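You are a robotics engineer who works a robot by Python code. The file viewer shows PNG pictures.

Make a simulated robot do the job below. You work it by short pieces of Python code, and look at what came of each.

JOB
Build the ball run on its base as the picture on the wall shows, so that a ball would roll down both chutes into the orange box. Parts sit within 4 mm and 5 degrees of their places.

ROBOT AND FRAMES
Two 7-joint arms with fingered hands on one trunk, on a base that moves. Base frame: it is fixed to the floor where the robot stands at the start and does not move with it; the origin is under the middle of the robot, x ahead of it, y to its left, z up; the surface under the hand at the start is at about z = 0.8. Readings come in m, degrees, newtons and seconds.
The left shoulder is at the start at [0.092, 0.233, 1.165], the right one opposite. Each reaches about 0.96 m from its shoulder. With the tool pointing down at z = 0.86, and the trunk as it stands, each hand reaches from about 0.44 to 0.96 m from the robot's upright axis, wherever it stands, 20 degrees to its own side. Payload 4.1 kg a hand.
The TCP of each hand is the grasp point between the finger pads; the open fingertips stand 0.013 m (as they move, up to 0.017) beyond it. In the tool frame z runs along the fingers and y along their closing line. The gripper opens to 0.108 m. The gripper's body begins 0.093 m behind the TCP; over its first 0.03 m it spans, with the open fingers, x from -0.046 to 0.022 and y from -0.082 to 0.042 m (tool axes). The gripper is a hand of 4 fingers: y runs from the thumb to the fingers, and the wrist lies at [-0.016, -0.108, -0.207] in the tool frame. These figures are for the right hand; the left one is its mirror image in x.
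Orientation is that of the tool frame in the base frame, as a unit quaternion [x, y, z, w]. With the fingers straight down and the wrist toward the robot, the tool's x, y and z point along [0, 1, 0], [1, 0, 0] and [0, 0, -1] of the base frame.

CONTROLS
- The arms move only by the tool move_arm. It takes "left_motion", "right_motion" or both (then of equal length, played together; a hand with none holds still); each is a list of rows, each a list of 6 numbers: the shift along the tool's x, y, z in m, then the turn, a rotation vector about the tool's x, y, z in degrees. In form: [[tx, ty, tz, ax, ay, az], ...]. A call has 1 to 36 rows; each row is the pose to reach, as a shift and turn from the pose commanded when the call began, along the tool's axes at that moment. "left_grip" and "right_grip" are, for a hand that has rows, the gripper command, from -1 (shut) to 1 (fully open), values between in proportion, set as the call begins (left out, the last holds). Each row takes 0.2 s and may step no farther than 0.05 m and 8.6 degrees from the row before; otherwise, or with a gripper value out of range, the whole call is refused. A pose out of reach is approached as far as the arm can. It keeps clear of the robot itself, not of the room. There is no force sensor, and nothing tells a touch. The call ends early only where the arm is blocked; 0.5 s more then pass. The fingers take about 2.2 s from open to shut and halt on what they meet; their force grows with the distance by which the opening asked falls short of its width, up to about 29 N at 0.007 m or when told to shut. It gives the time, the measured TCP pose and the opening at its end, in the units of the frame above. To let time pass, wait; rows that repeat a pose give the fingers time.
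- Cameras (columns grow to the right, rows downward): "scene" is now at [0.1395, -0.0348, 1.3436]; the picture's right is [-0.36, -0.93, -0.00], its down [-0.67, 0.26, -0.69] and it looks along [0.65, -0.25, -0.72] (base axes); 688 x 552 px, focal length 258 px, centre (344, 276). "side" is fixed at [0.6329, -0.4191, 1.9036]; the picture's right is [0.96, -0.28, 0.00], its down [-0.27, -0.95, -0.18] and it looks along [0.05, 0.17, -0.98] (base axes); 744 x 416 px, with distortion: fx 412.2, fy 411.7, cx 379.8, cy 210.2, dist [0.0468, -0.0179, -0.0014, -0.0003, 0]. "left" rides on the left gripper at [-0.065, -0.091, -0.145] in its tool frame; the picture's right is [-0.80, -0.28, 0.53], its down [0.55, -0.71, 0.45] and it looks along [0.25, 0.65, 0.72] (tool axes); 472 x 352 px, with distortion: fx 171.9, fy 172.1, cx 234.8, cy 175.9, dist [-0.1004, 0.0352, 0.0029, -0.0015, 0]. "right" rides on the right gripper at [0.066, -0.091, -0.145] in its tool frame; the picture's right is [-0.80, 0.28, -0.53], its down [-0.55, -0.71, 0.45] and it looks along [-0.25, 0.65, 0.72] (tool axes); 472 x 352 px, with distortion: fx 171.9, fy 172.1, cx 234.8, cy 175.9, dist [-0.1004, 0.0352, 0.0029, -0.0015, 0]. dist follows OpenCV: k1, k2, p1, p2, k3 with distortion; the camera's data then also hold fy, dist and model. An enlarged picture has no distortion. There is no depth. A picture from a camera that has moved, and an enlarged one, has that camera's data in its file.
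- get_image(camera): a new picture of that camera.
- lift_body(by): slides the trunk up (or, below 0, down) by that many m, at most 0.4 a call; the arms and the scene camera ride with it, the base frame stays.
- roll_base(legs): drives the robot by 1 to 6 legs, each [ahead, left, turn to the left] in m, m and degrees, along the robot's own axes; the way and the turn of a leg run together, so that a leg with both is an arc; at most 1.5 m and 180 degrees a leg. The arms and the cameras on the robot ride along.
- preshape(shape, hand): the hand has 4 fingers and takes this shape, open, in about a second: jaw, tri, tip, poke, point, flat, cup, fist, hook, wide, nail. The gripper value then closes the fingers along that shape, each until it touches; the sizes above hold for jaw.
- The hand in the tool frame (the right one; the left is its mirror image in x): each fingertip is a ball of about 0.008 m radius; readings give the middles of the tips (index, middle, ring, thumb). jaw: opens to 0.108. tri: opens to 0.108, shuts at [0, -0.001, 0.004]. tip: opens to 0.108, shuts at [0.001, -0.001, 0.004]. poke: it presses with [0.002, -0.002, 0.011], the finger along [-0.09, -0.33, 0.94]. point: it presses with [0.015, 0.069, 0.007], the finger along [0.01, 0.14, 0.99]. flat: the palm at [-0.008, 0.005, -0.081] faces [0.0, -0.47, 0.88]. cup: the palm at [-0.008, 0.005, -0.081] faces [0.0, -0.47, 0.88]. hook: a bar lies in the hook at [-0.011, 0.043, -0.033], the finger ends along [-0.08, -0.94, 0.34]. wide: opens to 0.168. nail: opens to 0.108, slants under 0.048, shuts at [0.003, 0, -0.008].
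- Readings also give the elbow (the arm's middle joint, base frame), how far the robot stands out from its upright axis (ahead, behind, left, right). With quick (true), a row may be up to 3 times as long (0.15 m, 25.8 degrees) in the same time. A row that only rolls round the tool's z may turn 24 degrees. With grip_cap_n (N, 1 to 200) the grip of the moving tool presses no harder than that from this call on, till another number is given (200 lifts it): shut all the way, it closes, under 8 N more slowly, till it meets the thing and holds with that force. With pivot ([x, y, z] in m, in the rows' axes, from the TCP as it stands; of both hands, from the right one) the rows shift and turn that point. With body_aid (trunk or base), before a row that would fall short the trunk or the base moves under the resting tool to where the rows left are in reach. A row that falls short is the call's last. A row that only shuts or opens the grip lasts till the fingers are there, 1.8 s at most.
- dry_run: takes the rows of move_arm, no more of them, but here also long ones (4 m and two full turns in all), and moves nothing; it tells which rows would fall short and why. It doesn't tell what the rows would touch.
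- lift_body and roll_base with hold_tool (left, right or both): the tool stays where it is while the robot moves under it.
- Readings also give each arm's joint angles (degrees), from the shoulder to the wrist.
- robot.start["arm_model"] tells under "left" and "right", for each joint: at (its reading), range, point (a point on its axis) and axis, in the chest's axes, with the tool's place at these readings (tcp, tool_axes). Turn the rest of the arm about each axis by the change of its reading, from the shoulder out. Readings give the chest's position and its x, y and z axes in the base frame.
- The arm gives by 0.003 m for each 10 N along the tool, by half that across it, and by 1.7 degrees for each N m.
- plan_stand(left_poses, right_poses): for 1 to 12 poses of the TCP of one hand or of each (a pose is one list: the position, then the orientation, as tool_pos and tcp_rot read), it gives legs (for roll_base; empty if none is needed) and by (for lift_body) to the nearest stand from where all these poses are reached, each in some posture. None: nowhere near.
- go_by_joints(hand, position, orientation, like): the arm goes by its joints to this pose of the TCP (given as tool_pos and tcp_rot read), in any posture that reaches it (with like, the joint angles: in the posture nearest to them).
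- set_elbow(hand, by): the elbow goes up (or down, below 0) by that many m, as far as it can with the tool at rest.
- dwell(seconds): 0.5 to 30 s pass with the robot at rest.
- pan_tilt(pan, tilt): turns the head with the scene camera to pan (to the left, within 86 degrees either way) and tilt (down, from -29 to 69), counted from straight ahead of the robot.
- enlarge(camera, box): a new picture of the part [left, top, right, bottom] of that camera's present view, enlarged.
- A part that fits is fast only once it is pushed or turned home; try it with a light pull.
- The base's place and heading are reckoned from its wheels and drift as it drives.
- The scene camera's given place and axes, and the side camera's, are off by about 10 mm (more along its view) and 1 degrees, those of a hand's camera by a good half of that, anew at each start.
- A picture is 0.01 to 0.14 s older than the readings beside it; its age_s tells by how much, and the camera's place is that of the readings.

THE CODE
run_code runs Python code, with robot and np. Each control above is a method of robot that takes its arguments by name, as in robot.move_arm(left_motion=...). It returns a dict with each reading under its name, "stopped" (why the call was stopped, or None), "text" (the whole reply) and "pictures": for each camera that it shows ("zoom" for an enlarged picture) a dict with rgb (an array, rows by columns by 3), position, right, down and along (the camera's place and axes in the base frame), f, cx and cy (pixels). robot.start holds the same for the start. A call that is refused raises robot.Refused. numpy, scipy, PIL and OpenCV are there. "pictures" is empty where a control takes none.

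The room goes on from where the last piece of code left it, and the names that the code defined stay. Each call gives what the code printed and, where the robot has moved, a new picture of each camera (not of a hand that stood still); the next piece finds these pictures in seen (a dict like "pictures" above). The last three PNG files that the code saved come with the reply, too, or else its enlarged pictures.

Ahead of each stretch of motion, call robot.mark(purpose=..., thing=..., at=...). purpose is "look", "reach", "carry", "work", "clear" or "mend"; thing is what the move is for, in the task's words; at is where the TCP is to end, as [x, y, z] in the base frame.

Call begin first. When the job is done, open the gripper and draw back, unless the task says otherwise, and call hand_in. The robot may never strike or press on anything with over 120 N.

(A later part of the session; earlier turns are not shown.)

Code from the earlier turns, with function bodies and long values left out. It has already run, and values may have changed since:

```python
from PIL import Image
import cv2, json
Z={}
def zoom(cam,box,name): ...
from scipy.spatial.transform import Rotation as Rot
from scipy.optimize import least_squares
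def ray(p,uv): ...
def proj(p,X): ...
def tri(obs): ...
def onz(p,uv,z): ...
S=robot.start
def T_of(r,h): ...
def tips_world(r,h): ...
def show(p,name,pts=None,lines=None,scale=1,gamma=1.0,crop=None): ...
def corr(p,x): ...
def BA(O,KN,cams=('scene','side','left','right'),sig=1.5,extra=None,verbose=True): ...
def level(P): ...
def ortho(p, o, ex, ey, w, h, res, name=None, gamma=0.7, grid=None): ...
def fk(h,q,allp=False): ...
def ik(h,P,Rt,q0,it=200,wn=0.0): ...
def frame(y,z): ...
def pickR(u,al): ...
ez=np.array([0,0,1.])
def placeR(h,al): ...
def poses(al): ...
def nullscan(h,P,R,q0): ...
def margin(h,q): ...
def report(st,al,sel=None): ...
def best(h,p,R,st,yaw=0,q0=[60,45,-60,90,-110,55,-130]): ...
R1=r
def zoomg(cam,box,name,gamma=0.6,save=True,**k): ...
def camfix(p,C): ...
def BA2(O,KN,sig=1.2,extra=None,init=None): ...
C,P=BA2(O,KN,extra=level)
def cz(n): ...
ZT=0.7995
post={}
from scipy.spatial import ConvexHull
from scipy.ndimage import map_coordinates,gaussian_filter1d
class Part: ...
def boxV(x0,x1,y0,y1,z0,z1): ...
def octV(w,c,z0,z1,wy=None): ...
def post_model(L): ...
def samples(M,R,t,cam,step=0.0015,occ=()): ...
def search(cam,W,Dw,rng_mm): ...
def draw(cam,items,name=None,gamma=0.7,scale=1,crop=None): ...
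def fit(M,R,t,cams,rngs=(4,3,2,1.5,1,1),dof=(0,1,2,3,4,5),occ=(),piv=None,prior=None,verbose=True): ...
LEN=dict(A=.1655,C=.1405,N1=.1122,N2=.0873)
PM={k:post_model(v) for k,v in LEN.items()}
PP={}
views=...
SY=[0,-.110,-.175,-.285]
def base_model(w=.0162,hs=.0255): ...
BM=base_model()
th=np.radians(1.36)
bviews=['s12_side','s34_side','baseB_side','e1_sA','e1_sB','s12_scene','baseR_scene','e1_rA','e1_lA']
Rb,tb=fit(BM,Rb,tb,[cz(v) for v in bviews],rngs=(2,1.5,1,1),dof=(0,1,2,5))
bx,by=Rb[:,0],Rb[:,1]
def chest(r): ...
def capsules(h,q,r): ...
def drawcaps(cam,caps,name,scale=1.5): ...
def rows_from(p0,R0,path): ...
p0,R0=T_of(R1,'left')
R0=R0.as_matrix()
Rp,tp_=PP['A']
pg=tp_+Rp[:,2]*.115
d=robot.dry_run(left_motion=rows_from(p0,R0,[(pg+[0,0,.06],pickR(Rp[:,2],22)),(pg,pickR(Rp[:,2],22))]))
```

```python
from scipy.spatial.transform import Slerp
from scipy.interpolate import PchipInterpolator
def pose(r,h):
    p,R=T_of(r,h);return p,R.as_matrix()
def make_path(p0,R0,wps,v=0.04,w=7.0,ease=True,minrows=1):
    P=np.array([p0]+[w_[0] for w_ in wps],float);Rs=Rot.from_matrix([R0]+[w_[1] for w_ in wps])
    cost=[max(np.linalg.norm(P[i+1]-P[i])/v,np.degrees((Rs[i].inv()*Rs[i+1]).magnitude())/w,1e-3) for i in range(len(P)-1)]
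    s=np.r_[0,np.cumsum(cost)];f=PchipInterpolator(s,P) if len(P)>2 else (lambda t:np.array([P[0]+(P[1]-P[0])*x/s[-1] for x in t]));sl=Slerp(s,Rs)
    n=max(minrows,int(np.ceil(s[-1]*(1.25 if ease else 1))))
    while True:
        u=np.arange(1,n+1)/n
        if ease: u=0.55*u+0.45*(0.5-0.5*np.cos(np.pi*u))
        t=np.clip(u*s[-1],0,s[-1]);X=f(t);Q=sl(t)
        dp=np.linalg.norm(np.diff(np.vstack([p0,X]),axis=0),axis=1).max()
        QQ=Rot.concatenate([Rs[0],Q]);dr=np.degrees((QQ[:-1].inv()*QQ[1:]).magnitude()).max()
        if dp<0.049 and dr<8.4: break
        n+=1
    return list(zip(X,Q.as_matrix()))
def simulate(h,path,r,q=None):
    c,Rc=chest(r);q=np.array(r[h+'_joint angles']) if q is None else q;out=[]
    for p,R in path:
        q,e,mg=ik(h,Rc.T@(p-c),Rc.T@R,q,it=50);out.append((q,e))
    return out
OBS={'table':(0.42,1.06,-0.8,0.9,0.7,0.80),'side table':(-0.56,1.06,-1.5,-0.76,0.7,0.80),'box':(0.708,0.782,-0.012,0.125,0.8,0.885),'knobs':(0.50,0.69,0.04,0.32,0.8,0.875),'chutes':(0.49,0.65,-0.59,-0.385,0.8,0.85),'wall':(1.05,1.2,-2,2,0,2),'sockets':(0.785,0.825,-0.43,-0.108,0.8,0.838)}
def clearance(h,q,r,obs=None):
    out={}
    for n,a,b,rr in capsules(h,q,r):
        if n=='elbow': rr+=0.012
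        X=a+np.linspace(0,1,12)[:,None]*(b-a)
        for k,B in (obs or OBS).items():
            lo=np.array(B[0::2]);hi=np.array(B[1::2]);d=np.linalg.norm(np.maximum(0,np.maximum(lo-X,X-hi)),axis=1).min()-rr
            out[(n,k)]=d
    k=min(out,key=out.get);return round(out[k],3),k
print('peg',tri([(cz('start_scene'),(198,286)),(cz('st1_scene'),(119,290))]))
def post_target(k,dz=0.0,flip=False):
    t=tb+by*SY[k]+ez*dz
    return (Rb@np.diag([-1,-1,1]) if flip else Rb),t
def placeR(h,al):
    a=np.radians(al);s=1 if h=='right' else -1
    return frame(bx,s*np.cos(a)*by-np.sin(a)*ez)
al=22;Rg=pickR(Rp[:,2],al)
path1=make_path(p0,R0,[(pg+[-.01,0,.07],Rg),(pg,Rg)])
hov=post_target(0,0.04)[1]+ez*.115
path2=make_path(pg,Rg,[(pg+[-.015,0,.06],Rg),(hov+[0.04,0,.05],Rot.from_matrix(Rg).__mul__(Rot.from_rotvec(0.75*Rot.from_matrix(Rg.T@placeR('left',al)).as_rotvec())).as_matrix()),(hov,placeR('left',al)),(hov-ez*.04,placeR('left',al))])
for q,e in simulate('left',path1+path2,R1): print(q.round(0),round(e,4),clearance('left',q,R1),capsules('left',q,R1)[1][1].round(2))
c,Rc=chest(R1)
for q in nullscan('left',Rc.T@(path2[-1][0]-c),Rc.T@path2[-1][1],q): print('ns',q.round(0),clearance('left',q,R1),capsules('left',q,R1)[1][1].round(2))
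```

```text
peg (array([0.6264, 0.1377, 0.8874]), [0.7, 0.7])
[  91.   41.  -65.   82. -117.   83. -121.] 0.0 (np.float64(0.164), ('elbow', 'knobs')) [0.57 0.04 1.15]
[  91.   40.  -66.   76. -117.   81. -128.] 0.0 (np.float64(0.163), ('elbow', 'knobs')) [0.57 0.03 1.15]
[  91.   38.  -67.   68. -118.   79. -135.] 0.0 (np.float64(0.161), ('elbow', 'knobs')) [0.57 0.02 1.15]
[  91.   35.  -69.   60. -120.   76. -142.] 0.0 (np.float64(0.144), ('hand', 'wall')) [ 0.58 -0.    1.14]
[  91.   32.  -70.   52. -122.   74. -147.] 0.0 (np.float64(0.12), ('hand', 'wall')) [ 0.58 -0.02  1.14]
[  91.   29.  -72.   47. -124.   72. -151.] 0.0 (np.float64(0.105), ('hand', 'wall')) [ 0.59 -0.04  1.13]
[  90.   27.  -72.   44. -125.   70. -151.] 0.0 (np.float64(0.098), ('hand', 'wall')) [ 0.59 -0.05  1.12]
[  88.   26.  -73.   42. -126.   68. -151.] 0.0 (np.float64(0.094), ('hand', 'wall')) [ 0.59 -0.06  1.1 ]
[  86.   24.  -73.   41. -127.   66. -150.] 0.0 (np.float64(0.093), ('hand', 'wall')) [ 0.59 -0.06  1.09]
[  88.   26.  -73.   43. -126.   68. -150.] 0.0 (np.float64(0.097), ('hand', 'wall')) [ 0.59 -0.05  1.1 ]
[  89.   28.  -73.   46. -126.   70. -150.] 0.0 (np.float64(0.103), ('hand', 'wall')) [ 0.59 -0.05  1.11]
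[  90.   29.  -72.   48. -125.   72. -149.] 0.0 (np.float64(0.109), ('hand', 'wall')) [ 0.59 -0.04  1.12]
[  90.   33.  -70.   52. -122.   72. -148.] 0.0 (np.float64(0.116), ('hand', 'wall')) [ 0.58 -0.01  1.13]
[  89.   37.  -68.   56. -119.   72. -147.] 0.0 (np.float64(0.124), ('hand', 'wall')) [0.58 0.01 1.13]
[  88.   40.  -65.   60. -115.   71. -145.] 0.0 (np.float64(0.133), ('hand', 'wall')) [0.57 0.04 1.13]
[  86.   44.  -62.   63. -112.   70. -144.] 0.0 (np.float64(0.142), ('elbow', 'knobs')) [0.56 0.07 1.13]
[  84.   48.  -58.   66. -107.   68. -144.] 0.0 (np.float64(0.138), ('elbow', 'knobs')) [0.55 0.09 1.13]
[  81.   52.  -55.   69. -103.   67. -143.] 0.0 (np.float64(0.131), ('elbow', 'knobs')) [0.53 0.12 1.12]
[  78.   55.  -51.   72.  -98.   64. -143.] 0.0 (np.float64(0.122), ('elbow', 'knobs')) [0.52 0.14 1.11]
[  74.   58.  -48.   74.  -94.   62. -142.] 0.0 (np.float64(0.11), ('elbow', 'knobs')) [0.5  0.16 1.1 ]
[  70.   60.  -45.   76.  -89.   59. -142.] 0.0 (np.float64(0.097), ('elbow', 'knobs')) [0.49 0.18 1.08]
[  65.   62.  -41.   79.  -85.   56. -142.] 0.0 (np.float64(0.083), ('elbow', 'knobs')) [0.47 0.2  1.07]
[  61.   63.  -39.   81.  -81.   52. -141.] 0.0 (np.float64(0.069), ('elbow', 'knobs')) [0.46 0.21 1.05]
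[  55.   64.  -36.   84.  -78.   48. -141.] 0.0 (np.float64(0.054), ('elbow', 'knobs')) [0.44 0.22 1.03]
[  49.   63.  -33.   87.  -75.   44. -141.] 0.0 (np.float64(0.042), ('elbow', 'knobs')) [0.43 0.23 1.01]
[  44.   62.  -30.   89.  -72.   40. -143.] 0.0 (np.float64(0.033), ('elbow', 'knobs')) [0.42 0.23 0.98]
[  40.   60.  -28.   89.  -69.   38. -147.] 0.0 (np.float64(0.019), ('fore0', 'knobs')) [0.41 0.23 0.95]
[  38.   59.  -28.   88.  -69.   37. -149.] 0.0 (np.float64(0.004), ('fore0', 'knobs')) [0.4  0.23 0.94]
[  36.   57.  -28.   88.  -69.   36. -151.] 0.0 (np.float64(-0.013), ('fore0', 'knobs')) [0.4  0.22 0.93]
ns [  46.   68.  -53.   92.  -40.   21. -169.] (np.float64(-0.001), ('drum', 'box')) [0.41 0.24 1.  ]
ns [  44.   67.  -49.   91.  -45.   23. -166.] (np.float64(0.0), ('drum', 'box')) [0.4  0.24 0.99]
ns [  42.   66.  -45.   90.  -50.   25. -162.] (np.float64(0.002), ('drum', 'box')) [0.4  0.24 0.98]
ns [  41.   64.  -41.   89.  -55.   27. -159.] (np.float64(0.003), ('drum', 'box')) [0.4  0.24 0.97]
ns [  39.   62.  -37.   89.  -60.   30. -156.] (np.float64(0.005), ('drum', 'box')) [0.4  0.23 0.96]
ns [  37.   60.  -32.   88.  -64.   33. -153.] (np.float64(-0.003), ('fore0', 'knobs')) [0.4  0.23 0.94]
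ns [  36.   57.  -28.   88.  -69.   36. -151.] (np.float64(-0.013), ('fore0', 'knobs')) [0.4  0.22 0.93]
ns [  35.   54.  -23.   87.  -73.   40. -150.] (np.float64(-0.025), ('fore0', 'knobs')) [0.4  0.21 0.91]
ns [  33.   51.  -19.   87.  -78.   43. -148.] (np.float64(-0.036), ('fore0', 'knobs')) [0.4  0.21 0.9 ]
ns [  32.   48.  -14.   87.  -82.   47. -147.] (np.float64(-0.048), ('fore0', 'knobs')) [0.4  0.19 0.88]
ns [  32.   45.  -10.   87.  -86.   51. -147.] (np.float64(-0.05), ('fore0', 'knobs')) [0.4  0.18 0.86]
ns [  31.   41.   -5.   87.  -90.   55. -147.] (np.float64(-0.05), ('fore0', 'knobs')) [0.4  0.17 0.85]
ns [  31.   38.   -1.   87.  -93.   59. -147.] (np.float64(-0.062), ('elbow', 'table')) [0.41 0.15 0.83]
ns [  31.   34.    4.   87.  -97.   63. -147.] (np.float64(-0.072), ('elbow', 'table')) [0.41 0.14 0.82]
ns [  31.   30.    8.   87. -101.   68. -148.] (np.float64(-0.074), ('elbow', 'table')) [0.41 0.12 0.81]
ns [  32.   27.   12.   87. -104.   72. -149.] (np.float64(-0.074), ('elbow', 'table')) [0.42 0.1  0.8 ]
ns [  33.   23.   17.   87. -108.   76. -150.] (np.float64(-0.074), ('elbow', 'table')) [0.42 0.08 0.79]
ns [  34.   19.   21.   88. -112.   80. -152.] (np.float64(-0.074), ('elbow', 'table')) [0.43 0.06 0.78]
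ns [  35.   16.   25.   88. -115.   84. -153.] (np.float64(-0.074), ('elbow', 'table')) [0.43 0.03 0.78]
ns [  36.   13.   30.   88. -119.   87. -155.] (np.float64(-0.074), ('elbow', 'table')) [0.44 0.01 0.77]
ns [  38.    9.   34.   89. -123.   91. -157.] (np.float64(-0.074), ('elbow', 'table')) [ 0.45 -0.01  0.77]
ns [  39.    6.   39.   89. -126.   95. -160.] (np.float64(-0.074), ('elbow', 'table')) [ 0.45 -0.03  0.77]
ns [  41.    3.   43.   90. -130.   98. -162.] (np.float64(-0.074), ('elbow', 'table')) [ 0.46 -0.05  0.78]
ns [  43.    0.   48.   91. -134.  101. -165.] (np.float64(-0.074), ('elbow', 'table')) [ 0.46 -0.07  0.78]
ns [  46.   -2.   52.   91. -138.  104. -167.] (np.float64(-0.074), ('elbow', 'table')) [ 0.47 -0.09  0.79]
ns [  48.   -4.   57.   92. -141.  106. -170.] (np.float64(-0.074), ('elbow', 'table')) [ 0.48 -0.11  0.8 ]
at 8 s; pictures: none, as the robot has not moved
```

```python
OBS['knobs']=(0.50,0.69,0.04,0.32,0.8,0.85);OBS['peg']=(0.61,0.645,0.12,0.155,0.8,0.89)
def manip(h,q):
    p,R,pts,axs=fk(h,q,True);J=np.vstack([np.cross(axs,p-pts).T,0.3*axs.T]);return np.linalg.svd(J)[1][-1]
def postures(h,p,R,r,n=40,seed=0):
    c,Rc=chest(r);rng=np.random.default_rng(seed);out=[]
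    lo=np.array([-20,-20,-147,10,-164,-115,-172]);hi=np.array([170,110,60,144,164,115,172])
    for i in range(n):
        q,e,mg=ik(h,Rc.T@(p-c),Rc.T@R,rng.uniform(lo,hi),it=80)
        if e>1e-3: continue
        if any(np.abs(np.array(L)-q).max(1).min()<10 for L in out): continue
        L=nullscan(h,Rc.T@(p-c),Rc.T@R,q)
        if L: out.append(L)
    return out
GG=dict(A=.135,C=.115,N1=.090,N2=.066)
HH=dict(A='left',C='right',N1='right',N2='right')
BR={}
for k,i in (('A',0),('C',1),('N1',2),('N2',3)):
    h=HH[k];BR[k]=postures(h,post_target(i)[1]+ez*GG[k],placeR(h,24),R1)
    print(k)
    for L in BR[k]:
        good=[(q,clearance(h,q,R1)) for q in L if margin(h,q)>8]
        good=[g for g in good if g[1][0]>0.015]
        print(' branch',len(L),L[0].round(0),L[-1].round(0))
        for q,cl in good[::max(1,len(good)//5)]: print('     ',q.round(0),cl[0],cl[1],'mg',margin(h,q).round(0),'sv',manip(h,q).round(3),capsules(h,q,R1)[1][1].round(2))
```

```text
0.65  1.21]
 branch 10 [ 107.   42. -112.  103.  163.   22.   29.] [ 125.   23. -144.  106.  141.   46.   75.]
      [ 111.   40. -118.  105.  156.   26.   40.] 0.089 ('hand', 'sockets') mg 8.0 sv 0.101 [ 0.56 -0.64  1.22]
      [ 113.   38. -121.  105.  153.   28.   45.] 0.089 ('hand', 'sockets') mg 11.0 sv 0.099 [ 0.55 -0.63  1.23]
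      [ 115.   37. -125.  106.  150.   31.   51.] 0.089 ('hand', 'sockets') mg 14.0 sv 0.099 [ 0.55 -0.62  1.24]
      [ 117.   35. -129.  106.  147.   33.   56.] 0.089 ('hand', 'sockets') mg 17.0 sv 0.099 [ 0.55 -0.6   1.25]
      [ 119.   32. -133.  106.  145.   36.   61.] 0.089 ('hand', 'sockets') mg 14.0 sv 0.1 [ 0.55 -0.59  1.26]
      [ 121.   29. -137.  106.  143.   39.   66.] 0.089 ('hand', 'sockets') mg 10.0 sv 0.102 [ 0.55 -0.57  1.27]
 branch 27 [ 42. -21.   8. 104.  24. -84.  43.] [ 77.  47. -88.  99.  -3. -16. 168.]
      [ 57.  38. -57. 106.  33. -34. 112.] 0.028 ('elbow', 'table') mg 38.0 sv 0.098 [ 0.52 -0.71  0.9 ]
      [ 62.  41. -65. 105.  28. -29. 123.] 0.051 ('drum', 'chutes') mg 39.0 sv 0.098 [ 0.52 -0.72  0.93]
      [ 66.  44. -72. 104.  22. -25. 134.] 0.044 ('drum', 'chutes') mg 38.0 sv 0.101 [ 0.53 -0.73  0.96]
      [ 70.  45. -78. 103.  14. -21. 145.] 0.041 ('drum', 'chutes') mg 27.0 sv 0.105 [ 0.54 -0.73  0.99]
      [ 74.  46. -84. 101.   6. -18. 156.] 0.04 ('drum', 'chutes') mg 16.0 sv 0.109 [ 0.54 -0.74  1.01]
N1
 branch 35 [  44.  -22.   40.   94. -151.   90. -168.] [  73.   53.  -88.   95.  -33.   -5. -166.]
      [  51.   43.  -43.   89. -101.   30. -119.] 0.02 ('elbow', 'table') mg 53.0 sv 0.056 [ 0.49 -0.74  0.89]
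      [  60.   49.  -60.   89.  -95.   18. -115.] 0.064 ('hand', 'sockets') mg 55.0 sv 0.036 [ 0.51 -0.77  0.95]
      [  70.   52.  -76.   89.  -86.    8. -115.] 0.064 ('hand', 'sockets') mg 55.0 sv 0.019 [ 0.52 -0.77  1.01]
      [  75.   53.  -85.   90.  -71.    1. -126.] 0.064 ('hand', 'sockets') mg 46.0 sv 0.026 [ 0.52 -0.77  1.03]
      [  75.   53.  -88.   91.  -54.   -2. -143.] 0.064 ('hand', 'sockets') mg 29.0 sv 0.045 [ 0.52 -0.77  1.03]
      [  74.   53.  -88.   94.  -38.   -4. -160.] 0.05 ('drum', 'chutes') mg 12.0 sv 0.065 [ 0.52 -0.78  1.02]
 branch 31 [ 42. -21.  20. 105.  27. -90.  33.] [ 70.  53. -85.  99. -12.  -9. 171.]
      [ 51.  45. -55. 108.  40. -29. 105.] 0.021 ('elbow', 'table') mg 36.0 sv 0.087 [ 0.48 -0.75  0.9 ]
      [ 56.  48. -62. 107.  34. -24. 115.] 0.032 ('drum', 'chutes') mg 37.0 sv 0.087 [ 0.49 -0.77  0.92]
      [ 60.  50. -69. 106.  26. -20. 126.] 0.024 ('drum', 'chutes') mg 38.0 sv 0.091 [ 0.5  -0.77  0.95]
      [ 63.  51. -75. 105.  18. -16. 137.] 0.019 ('drum', 'chutes') mg 35.0 sv 0.097 [ 0.5  -0.78  0.97]
      [ 66.  52. -79. 103.   8. -13. 148.] 0.017 ('drum', 'chutes') mg 24.0 sv 0.103 [ 0.51 -0.78  0.98]
      [ 68.  53. -83. 101.  -1. -11. 159.] 0.019 ('drum', 'chutes') mg 13.0 sv 0.104 [ 0.51 -0.78  1.  ]
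 branch 21 [  89.   53.  -92.   97. -162.    8.  -23.] [ 112.   40. -141.   89.  -76.  -34.  -84.]
      [  88.   54.  -91.   95. -152.    6.  -34.] 0.064 ('hand', 'sockets') mg 12.0 sv 0.077 [ 0.53 -0.75  1.1 ]
      [  86.   54.  -90.   93. -136.    3.  -52.] 0.064 ('hand', 'sockets') mg 28.0 sv 0.057 [ 0.53 -0.76  1.09]
      [  85.   54.  -92.   91. -120.    1.  -69.] 0.064 ('hand', 'sockets') mg 44.0 sv 0.037 [ 0.53 -0.76  1.09]
      [  86.   53.  -96.   89. -103.   -3.  -85.] 0.064 ('hand', 'sockets') mg 51.0 sv 0.02 [ 0.53 -0.76  1.09]
      [  93.   52. -109.   89.  -90.  -12.  -91.] 0.064 ('hand', 'sockets') mg 38.0 sv 0.024 [ 0.54 -0.74  1.13]
      [ 103.   47. -125.   89.  -83.  -22.  -89.] 0.064 ('hand', 'sockets') mg 22.0 sv 0.043 [ 0.54 -0.71  1.18]
 branch 12 [  97.   52. -104.  105.  163.   16.   18.] [ 119.   32. -145.  109.  133.   46.   72.]
      [ 100.   51. -109.  106.  154.   19.   29.] 0.064 ('hand', 'sockets') mg 10.0 sv 0.091 [ 0.54 -0.72  1.17]
      [ 102.   50. -113.  107.  151.   21.   34.] 0.064 ('hand', 'sockets') mg 13.0 sv 0.088 [ 0.54 -0.71  1.18]
      [ 104.   48. -116.  107.  147.   24.   39.] 0.064 ('hand', 'sockets') mg 17.0 sv 0.087 [ 0.54 -0.71  1.19]
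      [ 106.   47. -120.  108.  144.   26.   45.] 0.064 ('hand', 'sockets') mg 20.0 sv 0.086 [ 0.54 -0.7   1.2 ]
      [ 109.   45. -124.  108.  141.   29.   50.] 0.064 ('hand', 'sockets') mg 23.0 sv 0.086 [ 0.54 -0.68  1.21]
      [ 111.   43. -128.  108.  138.   32.   54.] 0.064 ('hand', 'sockets') mg 19.0 sv 0.088 [ 0.55 -0.67  1.22]
      [ 113.   41. -132.  109.  136.   35.   59.] 0.064 ('hand', 'sockets') mg 15.0 sv 0.09 [ 0.55 -0.65  1.23]
      [ 115.   38. -136.  109.  135.   38.   63.] 0.064 ('hand', 'sockets') mg 11.0 sv 0.093 [ 0.55 -0.64  1.24]
N2
 branch 26 [  42.  -11.   44.   91. -141.   95. -171.] [  54.   60.  -66.   91.  -43.   12. -168.]
      [  44.   52.  -44.   87.  -74.   26. -148.] 0.019 ('elbow', 'side table') mg 24.0 sv 0.067 [ 0.44 -0.8   0.89]
      [  46.   54.  -48.   87.  -69.   23. -150.] 0.033 ('elbow', 'side table') mg 22.0 sv 0.065 [ 0.44 -0.81  0.91]
      [  48.   56.  -52.   88.  -64.   20. -152.] 0.046 ('elbow', 'side table') mg 20.0 sv 0.065 [ 0.44 -0.82  0.92]
      [  50.   57.  -56.   88.  -59.   18. -156.] 0.049 ('drum', 'table') mg 16.0 sv 0.065 [ 0.45 -0.82  0.93]
      [  51.   58.  -60.   89.  -54.   15. -159.] 0.047 ('drum', 'table') mg 13.0 sv 0.067 [ 0.45 -0.82  0.94]
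      [  53.   59.  -63.   90.  -49.   13. -163.] 0.045 ('drum', 'table') mg 9.0 sv 0.069 [ 0.45 -0.83  0.95]
 branch 39 [  50.  -20.   43.  104.   28. -103.   19.] [ 58.  62. -74.  95. -19.   5. 171.]
      [ 44.  55. -48. 109.  62. -24.  82.] 0.03 ('elbow', 'side table') mg 35.0 sv 0.058 [ 0.43 -0.82  0.9 ]
      [ 47.  57. -52. 109.  60. -20.  86.] 0.035 ('drum', 'chutes') mg 35.0 sv 0.055 [ 0.44 -0.82  0.92]
      [ 49.  59. -57. 109.  57. -17.  91.] 0.031 ('drum', 'chutes') mg 35.0 sv 0.053 [ 0.44 -0.83  0.93]
      [ 51.  60. -61. 108.  54. -14.  95.] 0.026 ('drum', 'chutes') mg 36.0 sv 0.053 [ 0.44 -0.83  0.95]
      [ 53.  61. -64. 108.  50. -12. 100.] 0.021 ('drum', 'chutes') mg 36.0 sv 0.054 [ 0.44 -0.83  0.96]
      [ 55.  61. -67. 108.  46. -10. 105.] 0.016 ('drum', 'chutes') mg 36.0 sv 0.057 [ 0.45 -0.84  0.96]
 branch 15 [ 108.   49. -144.   86.  -93.  -38.  -74.] [  83.   64.  -93.   95. -161.   -5.  -29.]
      [ 106.   52. -139.   86.  -97.  -35.  -74.] 0.054 ('drum', 'chutes') mg 8.0 sv 0.075 [ 0.52 -0.73  1.2 ]
      [ 101.   56. -129.   87. -105.  -28.  -72.] 0.054 ('drum', 'chutes') mg 18.0 sv 0.068 [ 0.52 -0.76  1.17]
      [  97.   59. -119.   88. -113.  -22.  -67.] 0.054 ('drum', 'chutes') mg 28.0 sv 0.063 [ 0.51 -0.78  1.15]
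      [  92.   61. -111.   89. -123.  -17.  -61.] 0.053 ('drum', 'chutes') mg 36.0 sv 0.063 [ 0.5  -0.79  1.13]
      [  89.   62. -104.   90. -134.  -13.  -53.] 0.053 ('drum', 'chutes') mg 30.0 sv 0.067 [ 0.5  -0.8   1.12]
      [  86.   63.  -98.   92. -144.   -9.  -44.] 0.053 ('drum', 'chutes') mg 20.0 sv 0.074 [ 0.49 -0.81  1.11]
      [  84.   64.  -94.   94. -156.   -7.  -34.] 0.053 ('drum', 'chutes') mg 8.0 sv 0.082 [ 0.49 -0.81  1.1 ]
 branch 16 [ 82.  65. -91. 103. 163.   2.   6.] [ 111.   49. -143.  109.  115.   41.   72.]
      [ 83.  65. -93. 105. 152.   4.  17.] 0.058 ('drum', 'chutes') mg 12.0 sv 0.071 [ 0.49 -0.82  1.1 ]
      [ 85.  64. -97. 107. 142.   7.  28.] 0.06 ('drum', 'chutes') mg 22.0 sv 0.061 [ 0.49 -0.81  1.11]
      [  88.   64. -102.  108.  132.   11.   39.] 0.062 ('drum', 'chutes') mg 32.0 sv 0.053 [ 0.49 -0.81  1.12]
      [  92.   63. -109.  109.  124.   16.   48.] 0.063 ('drum', 'chutes') mg 35.0 sv 0.051 [ 0.49 -0.8   1.13]
      [  97.   61. -118.  109.  119.   22.   57.] 0.061 ('drum', 'chutes') mg 29.0 sv 0.054 [ 0.5  -0.79  1.16]
      [ 103.   57. -128.  109.  116.   29.   64.] 0.058 ('drum', 'chutes') mg 19.0 sv 0.063 [ 0.51 -0.76  1.18]
      [ 108.   52. -138.  109.  115.   37.   69.] 0.053 ('drum', 'chutes') mg 9.0 sv 0.076 [ 0.52 -0.73  1.21]
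 branch 3 [105. -15. 146. 104. 152. 104. 122.] [ 99. -20. 136. 103. 159. 107. 130.]
at 8 s; pictures: none, as the robot has not moved
```

```python
for k in ('A','C'):
    h=HH[k];print(k)
    for L in BR[k]:
        good=[(q,clearance(h,q,R1)) for q in L if margin(h,q)>8 and q[4]<0 and q[6]<0]
        good=[g for g in good if g[1][0]>0.015]
        if good: print(' branch',len(L),L[0].round(0),L[-1].round(0))
        for q,cl in good[::max(1,len(good)//7)]: print('     ',q.round(0),cl[0],cl[1],'mg',margin(h,q).round(0),'sv',manip(h,q).round(3),capsules(h,q,R1)[1][1].round(2))
c,Rc=chest(R1)
pg=PP['A'][1]+PP['A'][0][:,2]*GG['A'];pg[2]=.82
print('A pick')
for q in nullscan('left',Rc.T@(pg-c),Rc.T@pickR(PP['A'][0][:,2],22),[86,24,-73,41,-127,66,-150])[::2]: print(q.round(0),clearance('left',q,R1),capsules('left',q,R1)[1][1].round(2))
```

```text
A
 branch 28 [  52.   -5.   59.   94. -146.  110. -171.] [  52.   72.  -59.   93.  -37.   19. -169.]
      [  38.   57.  -25.   88.  -74.   40. -146.] 0.018 ('fore', 'peg') mg 26.0 sv 0.094 [0.41 0.22 0.94]
      [  39.   60.  -30.   89.  -70.   37. -148.] 0.024 ('fore', 'peg') mg 24.0 sv 0.091 [0.41 0.23 0.95]
      [  41.   62.  -34.   89.  -66.   34. -150.] 0.029 ('fore', 'peg') mg 22.0 sv 0.089 [0.41 0.23 0.97]
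      [  42.   65.  -39.   90.  -61.   31. -152.] 0.034 ('fore', 'peg') mg 20.0 sv 0.087 [0.41 0.24 0.98]
      [  44.   66.  -43.   90.  -56.   28. -155.] 0.034 ('drum', 'box') mg 17.0 sv 0.086 [0.41 0.24 1.  ]
      [  46.   68.  -48.   91.  -52.   25. -158.] 0.032 ('drum', 'box') mg 14.0 sv 0.085 [0.41 0.24 1.01]
      [  48.   70.  -52.   92.  -47.   23. -161.] 0.03 ('drum', 'box') mg 11.0 sv 0.085 [0.41 0.24 1.02]
 branch 11 [ 115.   63. -144.   89. -113.  -35.  -58.] [  95.   76. -104.   97. -161.  -14.  -23.]
      [ 111.   68. -135.   90. -121.  -29.  -53.] 0.058 ('hand', 'box') mg 12.0 sv 0.085 [0.46 0.15 1.25]
      [ 109.   69. -130.   91. -126.  -27.  -51.] 0.058 ('hand', 'box') mg 17.0 sv 0.084 [0.46 0.16 1.24]
      [ 107.   71. -126.   91. -131.  -24.  -47.] 0.058 ('hand', 'box') mg 21.0 sv 0.083 [0.45 0.17 1.24]
      [ 105.   72. -122.   92. -136.  -22.  -44.] 0.058 ('hand', 'box') mg 25.0 sv 0.082 [0.45 0.17 1.23]
      [ 103.   73. -118.   93. -140.  -20.  -40.] 0.058 ('hand', 'box') mg 24.0 sv 0.082 [0.45 0.18 1.22]
      [ 101.   74. -114.   94. -146.  -19.  -36.] 0.058 ('hand', 'box') mg 18.0 sv 0.083 [0.44 0.19 1.22]
      [  99.   75. -111.   95. -151.  -17.  -32.] 0.058 ('hand', 'box') mg 13.0 sv 0.083 [0.44 0.19 1.21]
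      [  97.   75. -107.   96. -156.  -15.  -27.] 0.058 ('hand', 'box') mg 8.0 sv 0.083 [0.44 0.2  1.21]
C
 branch 34 [  43.  -22.   29.   93. -152.   84. -159.] [  95.   46.  -94.   96. -162.   13.  -17.]
      [  57.   36.  -44.   88. -113.   34. -106.] 0.032 ('elbow', 'table') mg 51.0 sv 0.062 [ 0.52 -0.7   0.91]
      [  63.   41.  -54.   88. -111.   27. -100.] 0.073 ('elbow', 'table') mg 53.0 sv 0.05 [ 0.53 -0.71  0.95]
      [  70.   44.  -64.   89. -111.   20.  -92.] 0.089 ('hand', 'sockets') mg 53.0 sv 0.039 [ 0.54 -0.72  0.99]
      [  76.   46.  -73.   89. -114.   15.  -83.] 0.089 ('hand', 'sockets') mg 50.0 sv 0.034 [ 0.55 -0.73  1.03]
      [  82.   47.  -80.   90. -120.   12.  -72.] 0.089 ('hand', 'sockets') mg 44.0 sv 0.037 [ 0.55 -0.72  1.06]
      [  86.   47.  -84.   91. -128.   11.  -60.] 0.089 ('hand', 'sockets') mg 36.0 sv 0.047 [ 0.55 -0.72  1.08]
      [  89.   47.  -87.   92. -138.   11.  -47.] 0.089 ('hand', 'sockets') mg 26.0 sv 0.059 [ 0.56 -0.71  1.1 ]
      [  91.   47.  -90.   94. -147.   11.  -35.] 0.089 ('hand', 'sockets') mg 17.0 sv 0.072 [ 0.56 -0.71  1.11]
 branch 18 [  82.   47.  -95.   96.  -20.  -13. -171.] [ 119.   31. -145.   88.  -66.  -36.  -83.]
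      [  84.   47.  -98.   94.  -30.  -12. -159.] 0.069 ('drum', 'chutes') mg 13.0 sv 0.075 [ 0.55 -0.73  1.07]
      [  87.   47. -100.   92.  -39.  -11. -147.] 0.082 ('drum', 'chutes') mg 25.0 sv 0.062 [ 0.55 -0.72  1.08]
      [  90.   47. -103.   91.  -49.  -11. -135.] 0.089 ('hand', 'sockets') mg 37.0 sv 0.05 [ 0.55 -0.72  1.1 ]
      [  93.   46. -107.   90.  -58.  -12. -123.] 0.089 ('hand', 'sockets') mg 40.0 sv 0.04 [ 0.56 -0.71  1.12]
      [  98.   45. -113.   89.  -65.  -14. -111.] 0.089 ('hand', 'sockets') mg 34.0 sv 0.034 [ 0.56 -0.7   1.14]
      [ 104.   43. -121.   88.  -68.  -19. -101.] 0.089 ('hand', 'sockets') mg 26.0 sv 0.037 [ 0.56 -0.68  1.18]
      [ 110.   39. -131.   88.  -69.  -25.  -93.] 0.089 ('hand', 'sockets') mg 16.0 sv 0.047 [ 0.56 -0.65  1.21]
A pick
[ 106.   15. -144.   38.  -59.   42. -148.] (np.float64(0.094), ('hand', 'wall')) [ 0.58 -0.16  1.16]
[ 104.   17. -134.   37.  -71.   46. -147.] (np.float64(0.094), ('hand', 'wall')) [ 0.58 -0.15  1.15]
[ 101.   19. -123.   36.  -81.   50. -146.] (np.float64(0.094), ('hand', 'wall')) [ 0.58 -0.13  1.14]
[  99.   20. -112.   36.  -92.   53. -146.] (np.float64(0.094), ('hand', 'wall')) [ 0.59 -0.12  1.14]
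[  95.   21. -101.   37. -103.   57. -146.] (np.float64(0.094), ('hand', 'wall')) [ 0.59 -0.11  1.12]
[  92.   22.  -90.   37. -113.   61. -147.] (np.float64(0.094), ('hand', 'wall')) [ 0.59 -0.09  1.11]
[  89.   22.  -79.   38. -123.   65. -149.] (np.float64(0.094), ('hand', 'wall')) [ 0.59 -0.08  1.09]
[  85.   22.  -68.   39. -133.   68. -151.] (np.float64(0.094), ('hand', 'wall')) [ 0.59 -0.07  1.08]
[  82.   21.  -56.   41. -142.   72. -154.] (np.float64(0.094), ('hand', 'wall')) [ 0.59 -0.07  1.06]
[  78.   19.  -45.   43. -152.   75. -157.] (np.float64(0.094), ('hand', 'wall')) [ 0.59 -0.07  1.03]
[  75.   17.  -34.   44. -162.   77. -161.] (np.float64(0.094), ('hand', 'wall')) [ 0.59 -0.07  1.01]
at 8 s; pictures: none, as the robot has not moved
```

```python
RS={'r':R1}
def keep(r,tag=None):
    RS['r']=r
    if r.get('stopped'): print('STOPPED',r['stopped'])
    for c,p in r.get('pictures',{}).items():
        p['cam']=c;p['ep']=1
        if tag: Z[tag+'_'+c]=p
    return r
def status(h,r=None):
    r=r or RS['r'];print(h,'pos',r[h+'_tool_pos'],'rot',r[h+'_tcp_rot'],'gap',r[h+'_finger_gap'],'q',r[h+'_joint angles'],'chest',r['chest position'],'t',r['clock']);print('   tips',r[h+'_fingertips'])
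def move(h,wps,grip=None,tag=None,cap=None,pad=0,start=None,**k):
    p0,R0=start or pose(RS['r'],h);path=make_path(p0,R0,wps,**k);path+=[path[-1]]*pad
    a={h+'_motion':rows_from(p0,R0,path)}
    if grip is not None: a[h+'_grip']=grip
    if cap is not None: a['grip_cap_n']=cap
    r=keep(robot.move_arm(**a),tag);p,R=pose(r,h)
    print('rows',len(path),'err mm',((p-path[-1][0])*1000).round(1),'deg',Rot.from_matrix(R@path[-1][1].T).as_rotvec(degrees=True).round(2));status(h)
    return r
gv=lambda w:-1+2*w/0.108
AL=22
Rg=pickR(PP['A'][0][:,2],AL)
robot.mark(purpose='reach',thing='tallest post',at=pg.tolist())
r=keep(robot.preshape(shape='tri',hand='left'));status('left')
p0,R0=pose(r,'left')
r=move('left',[(pg+[-.04,-.01,.085],Rot.from_matrix(R0).__mul__(Rot.from_rotvec(0.75*Rot.from_matrix(R0.T@Rg).as_rotvec())).as_matrix()),(pg+[0,0,.035],Rg)],grip=gv(.046),tag='preA')
print(tips_world(r,'left'))
```

```text
left pos [0.7911, -0.2909, 0.9542] rot [0.707, 0.707, 0.0, -0.001] gap 0.1055 q [90.8, 41.9, -63.9, 88.6, -116.1, 85.0, -115.3] chest [0.1205, -0.3183, 1.0558] t 8.4
   tips [[-0.0101, 0.0614, 0.0033], [0.0096, 0.0623, 0.0041], [0.0264, -0.0069, -0.0555], [0.0067, -0.0612, 0.0025]]
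rows 7 err mm [1.6 0.7 0.5] deg [ 0.19 -0.04 -0.02]
left pos [0.97, -0.2204, 0.8555] rot [0.718, 0.669, 0.141, -0.131] gap 0.0446 q [90.0, 24.7, -74.0, 42.0, -125.0, 69.2, -149.9] chest [0.1208, -0.3194, 1.0566] t 10.7
   tips [[-0.0088, 0.03, 0.0041], [0.0102, 0.0299, 0.0048], [0.0267, -0.0073, -0.0598], [0.0028, -0.0308, 0.0027]]
[[ 0.9995 -0.2291  0.8484]
 [ 1.0006 -0.2113  0.8549]
 [ 0.9628 -0.2178  0.921 ]
 [ 0.9395 -0.2146  0.854 ]]
at 11 s; pictures: scene, left, side
```

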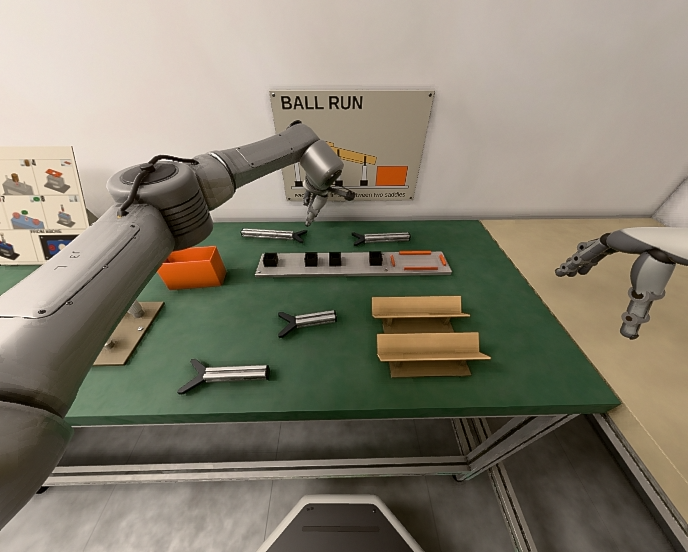

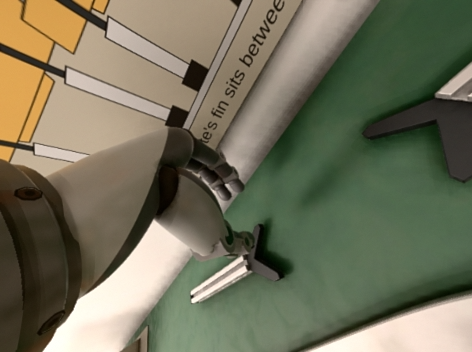

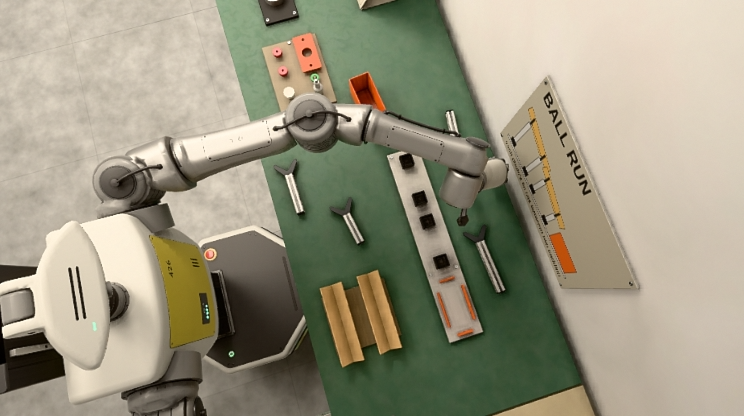

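```python
zoomg('scene',[228,175,343,265],'A2_scene',save=False)
zoomg('side',[400,90,520,200],'A2_side',save=False)
zoomg('left',[150,150,320,320],'A2_left',save=False)
tp=tips_world(RS['r'],'left')
for n in ('A2_scene','A2_side','A2_left'):
    q=cz(n);q2=dict(q);q2['rgb']=draw(q,[(PM['A'],*PP['A']),(BM,Rb,tb)]);show(q2,n,pts=tp,scale=1.3)
```

```text
at 11 s; pictures: A2_scene.png, A2_side.png, A2_left.png
```

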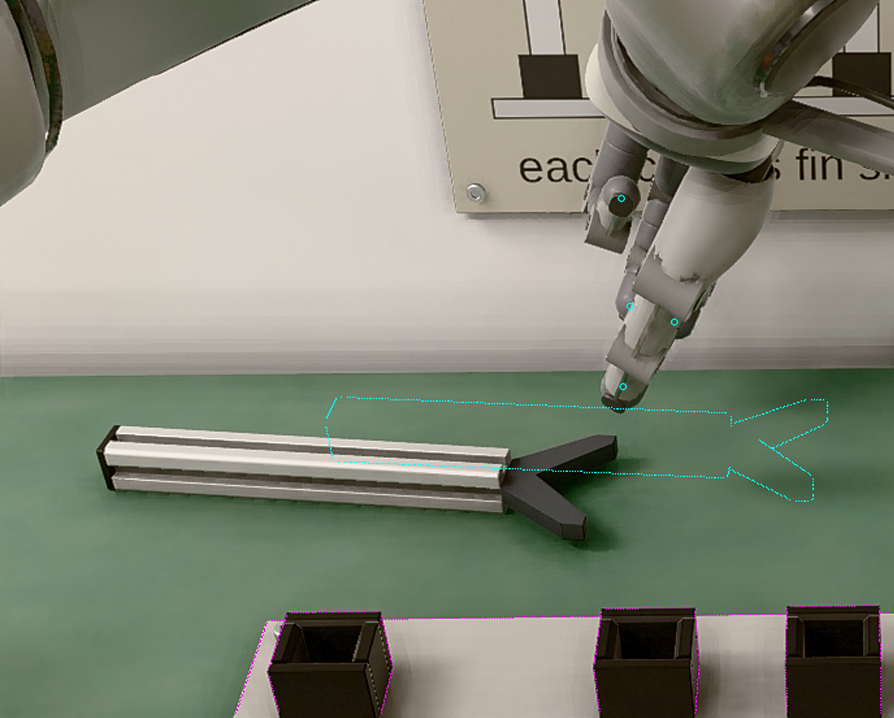

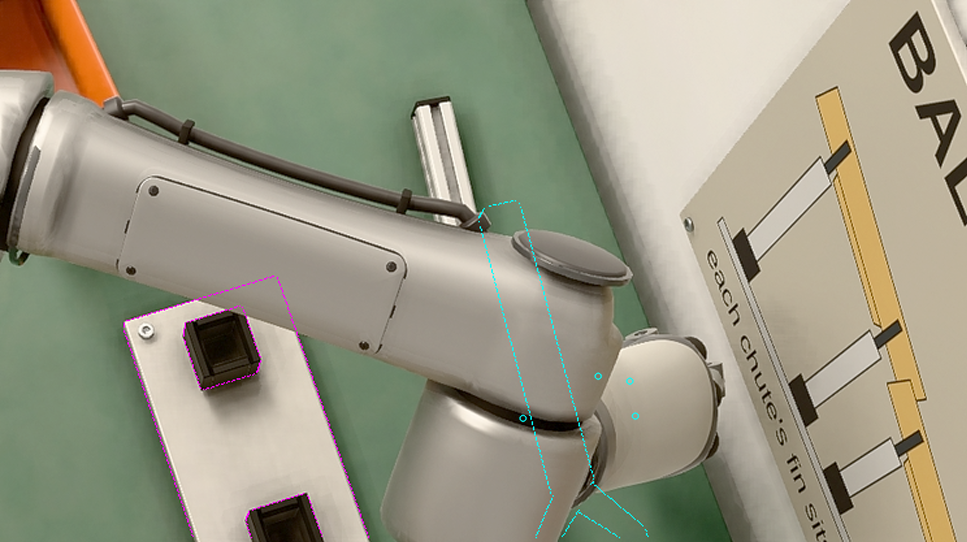

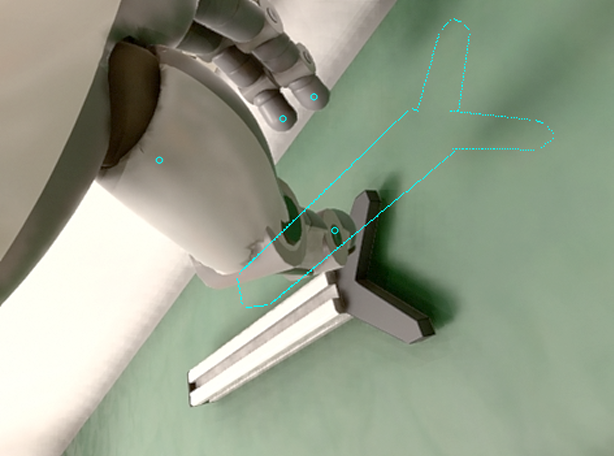

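```python
R,t=PP['A'];f=onz(cz('A2_side'),(332,77),.82);print(f)
t=np.r_[f[:2],.81]
R,t=fit(PM['A'],R,t,[cz('A2_scene'),cz('A2_side')],rngs=(6,4,3,2,1.5,1),dof=(0,1,2,5));print(t,R[:,2])
R2,t2=fit(PM['A'],R,t,[cz('A2_left')],rngs=(3,2,1.5,1),dof=(0,1,5));print('left cam',t2,R2[:,2])
R2,t2=fit(PM['A'],R,t,[cz('A2_left')],rngs=(3,2,1.5,1),dof=(0,1,2,5));print('left cam',t2,R2[:,2])
PP['A']=(R,t)
draw(cz('A2_scene'),[(PM['A'],R,t)],'f1');draw(cz('A2_left'),[(PM['A'],R,t)],'f2',scale=2)
a=Z['preA_side']['rgb'].astype(int);b=Z['start_side']['rgb'].astype(int)
Image.fromarray(np.clip(np.abs(a-b)*3,0,255).astype(np.uint8)).save('f3.png')
```

```text
[ 0.959  -0.0174  0.82  ]
fit n [163, 180] med res px [np.float64(0.24), np.float64(0.62)] sd [0.14 0.16 0.11 0.06]
[ 0.9588 -0.0179  0.8134] [-0.0976 -0.9952  0.    ]
fit n [252] med res px [np.float64(0.67)] sd [0.07 0.17 0.06]
left cam [ 0.9576 -0.0189  0.8134] [-0.1051 -0.9945  0.    ]
fit n [254] med res px [np.float64(0.68)] sd [0.24 0.54 0.55 0.06]
left cam [ 0.9574 -0.0196  0.8142] [-0.1059 -0.9944  0.    ]
Traceback (most recent call last):
  File "code32", line 9, in <module>
    a=Z['preA_side']['rgb'].astype(int);b=Z['start_side']['rgb'].astype(int)
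      ~^^^^^^^^^^^^^
KeyError: 'preA_side'
at 11 s; pictures: f1.png, f2.png
```

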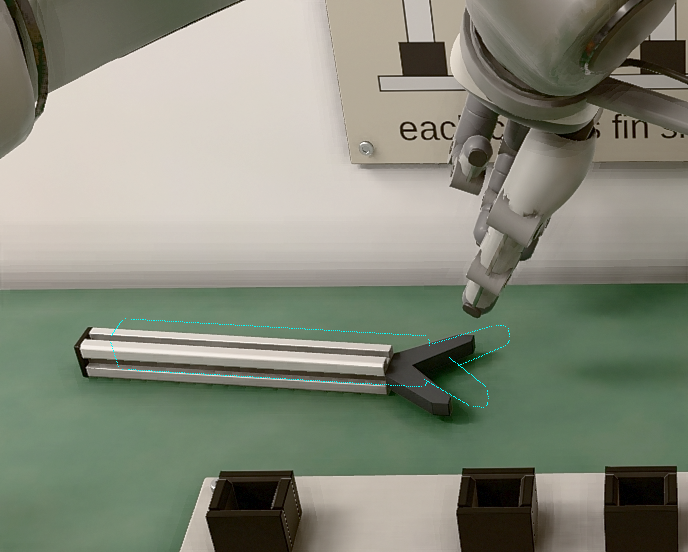

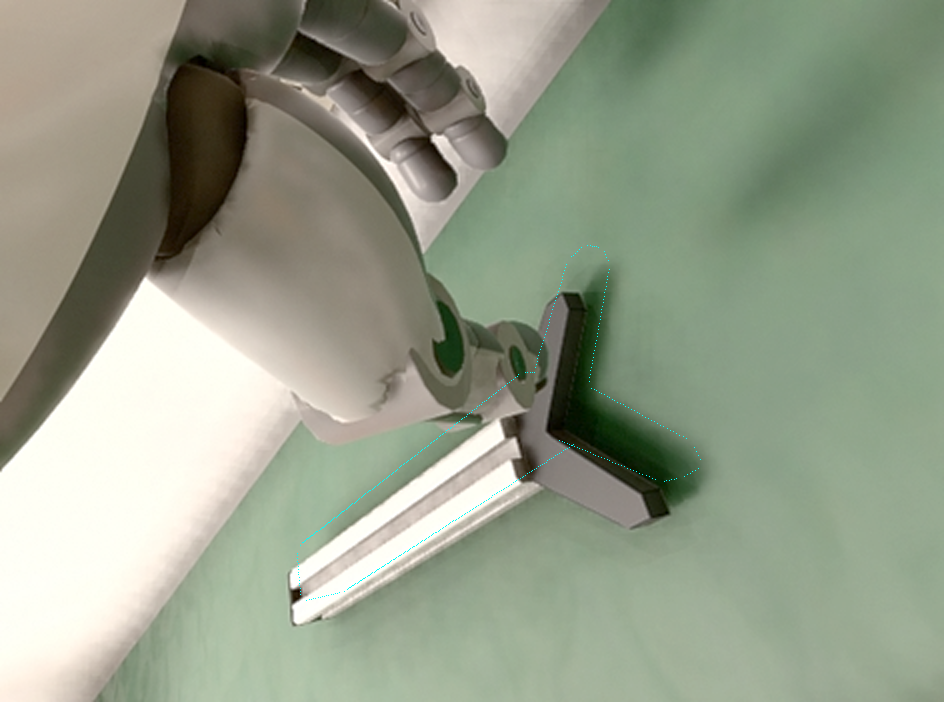

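```python
zoomg('scene',[228,175,343,265],'A3_scene',gamma=.7)
zoomg('side',[400,90,520,200],'A3_side',gamma=.7)
zoomg('left',[150,150,320,320],'A3_left',gamma=.7)
for n in ('scene','side','left'):
    print(n,np.abs(Z['A3_'+n]['rgb'].astype(int)-Z['A2_'+n]['rgb']).mean(),Z['A2_'+n]['age_s'],Z['A3_'+n]['age_s'])
print(tri([(cz('A2_scene'),(82,335)),(cz('A2_side'),(332,77))]))
print(onz(cz('A2_scene'),(82,335),.82),onz(cz('A2_side'),(332,77),.82),onz(cz('A2_left'),(146,298),.82))
```

```text
scene 0.7946342054263565 0.021 0.021
side 0.7974222772319779 0.1 0.1
left 1.9520437973827804 0.03 0.03
(array([ 0.9581, -0.0078,  0.8181]), [8.6, 8.6])
[0.9565 0.0004 0.82  ] [ 0.959  -0.0174  0.82  ] [ 0.9549 -0.0023  0.82  ]
at 11 s; pictures: A3_scene.png, A3_side.png, A3_left.png
```

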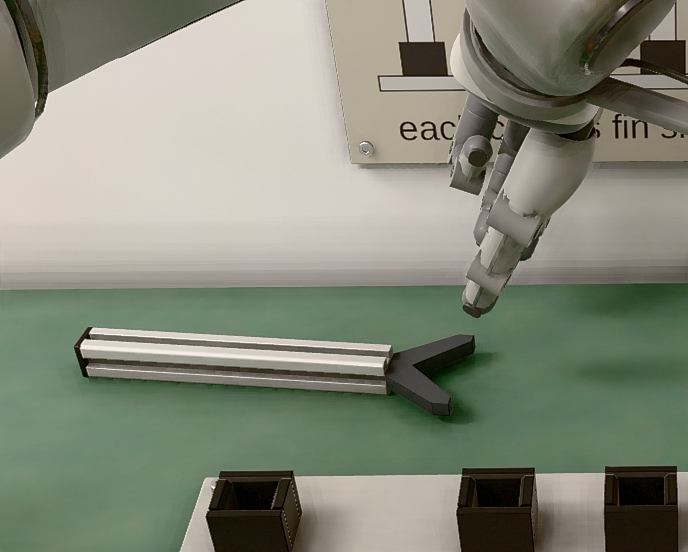

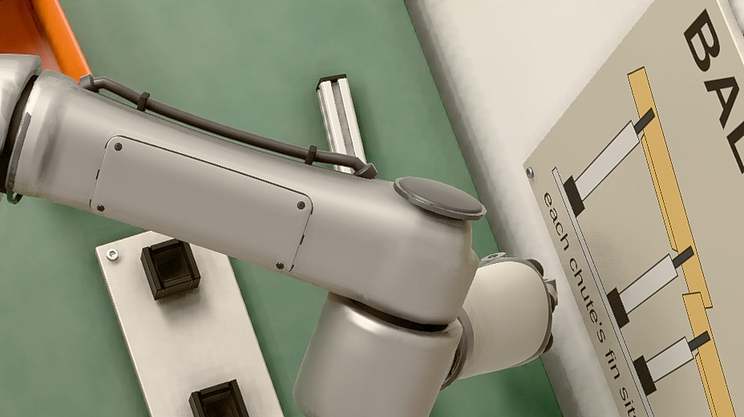

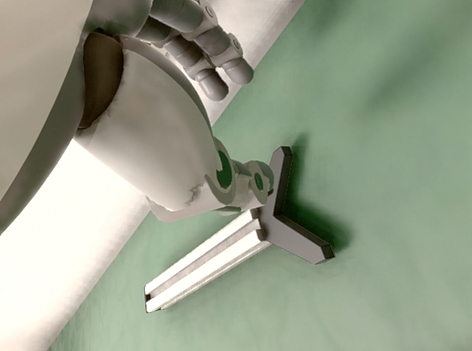

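```python
r=keep(robot.dwell(seconds=1.0));status('left')
zoomg('scene',[200,175,343,275],'A3_scene',gamma=.7)
zoomg('side',[390,60,520,200],'A3_side',gamma=.7)
zoomg('left',[130,150,320,340],'A3_left',gamma=.7)
```

```text
left pos [0.9699, -0.2203, 0.8557] rot [0.718, 0.669, 0.141, -0.131] gap 0.0446 q [90.0, 24.7, -74.0, 42.1, -125.0, 69.2, -149.8] chest [0.1207, -0.3194, 1.0566] t 11.7
   tips [[-0.0088, 0.03, 0.0041], [0.0102, 0.0299, 0.0048], [0.0267, -0.0073, -0.0598], [0.0028, -0.0308, 0.0027]]
at 12 s; pictures: scene, side, A3_scene.png, A3_side.png, A3_left.png
```

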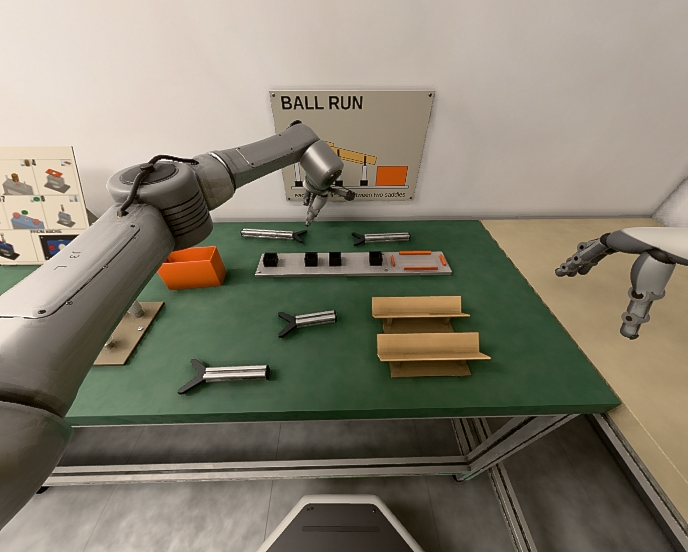

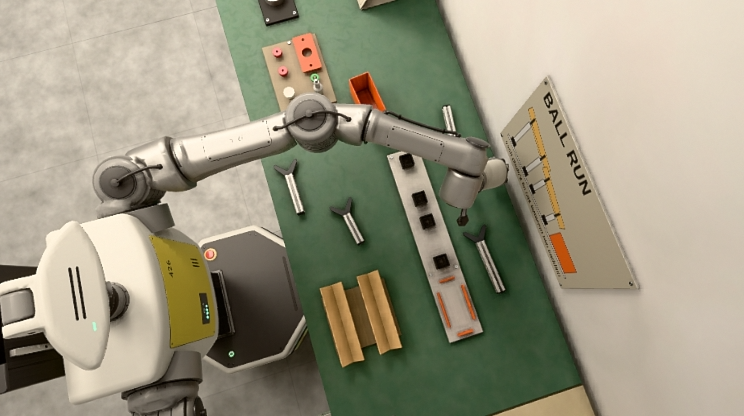

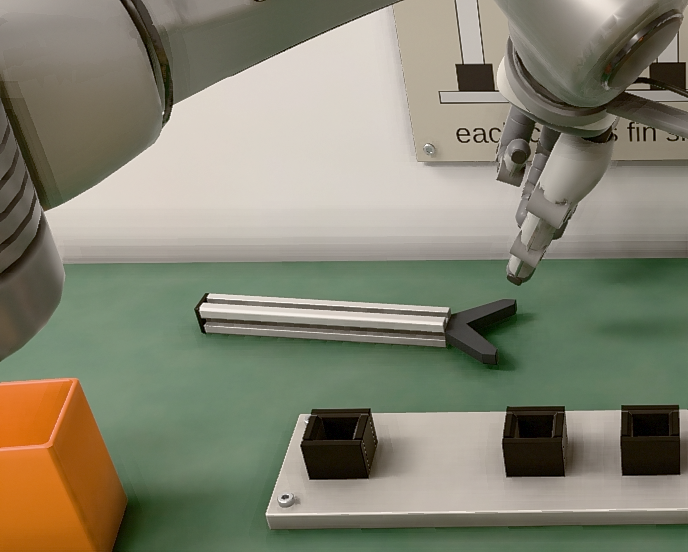

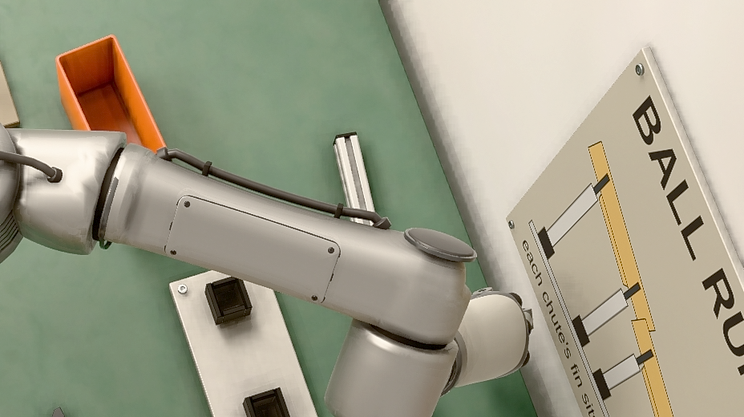

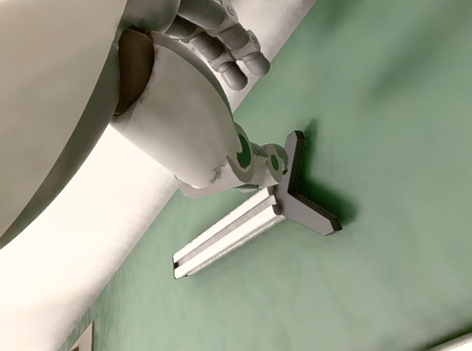

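```python
f=onz(cz('A3_side'),(345,134),.82);print(f,onz(cz('A3_scene'),(200,299),.82))
u=np.array([-.0703,-.9975,0]);R=np.stack([np.cross(ez,u),ez,u],1);t=np.r_[f[:2],.81]
R,t=fit(PM['A'],R,t,[cz('A3_scene'),cz('A3_side')],rngs=(5,4,3,2,1.5,1),dof=(0,1,2,5));print(t,R[:,2])
R2,t2=fit(PM['A'],R,t,[cz('A3_left')],rngs=(3,2,1.5,1),dof=(0,1,5));print('left cam',t2+R2[:,2]*.135,t+R[:,2]*.135,R2[:,2])
PP['A']=(R,t)
draw(cz('A3_scene'),[(PM['A'],R,t)],'f1');draw(cz('A3_left'),[(PM['A'],R,t)],'f2',scale=2)
a=seen['side']['rgb'].astype(int);b=Z['start_side']['rgb'].astype(int)
Image.fromarray(np.clip(np.abs(a-b)*3,0,255).astype(np.uint8)).save('f3.png')
```

```text
[ 0.9542 -0.0003  0.82  ] [0.9569 0.0011 0.82  ]
fit n [360, 203] med res px [np.float64(0.44), np.float64(0.5)] sd [0.15 0.09 0.12 0.05]
[0.9554 0.0005 0.8105] [-0.1004 -0.9949  0.    ]
fit n [353] med res px [np.float64(0.5)] sd [0.07 0.14 0.04]
left cam [ 0.9421 -0.1341  0.8105] [ 0.9418 -0.1338  0.8105] [-0.0992 -0.995   0.    ]
at 12 s; pictures: f1.png, f2.png, f3.png
```

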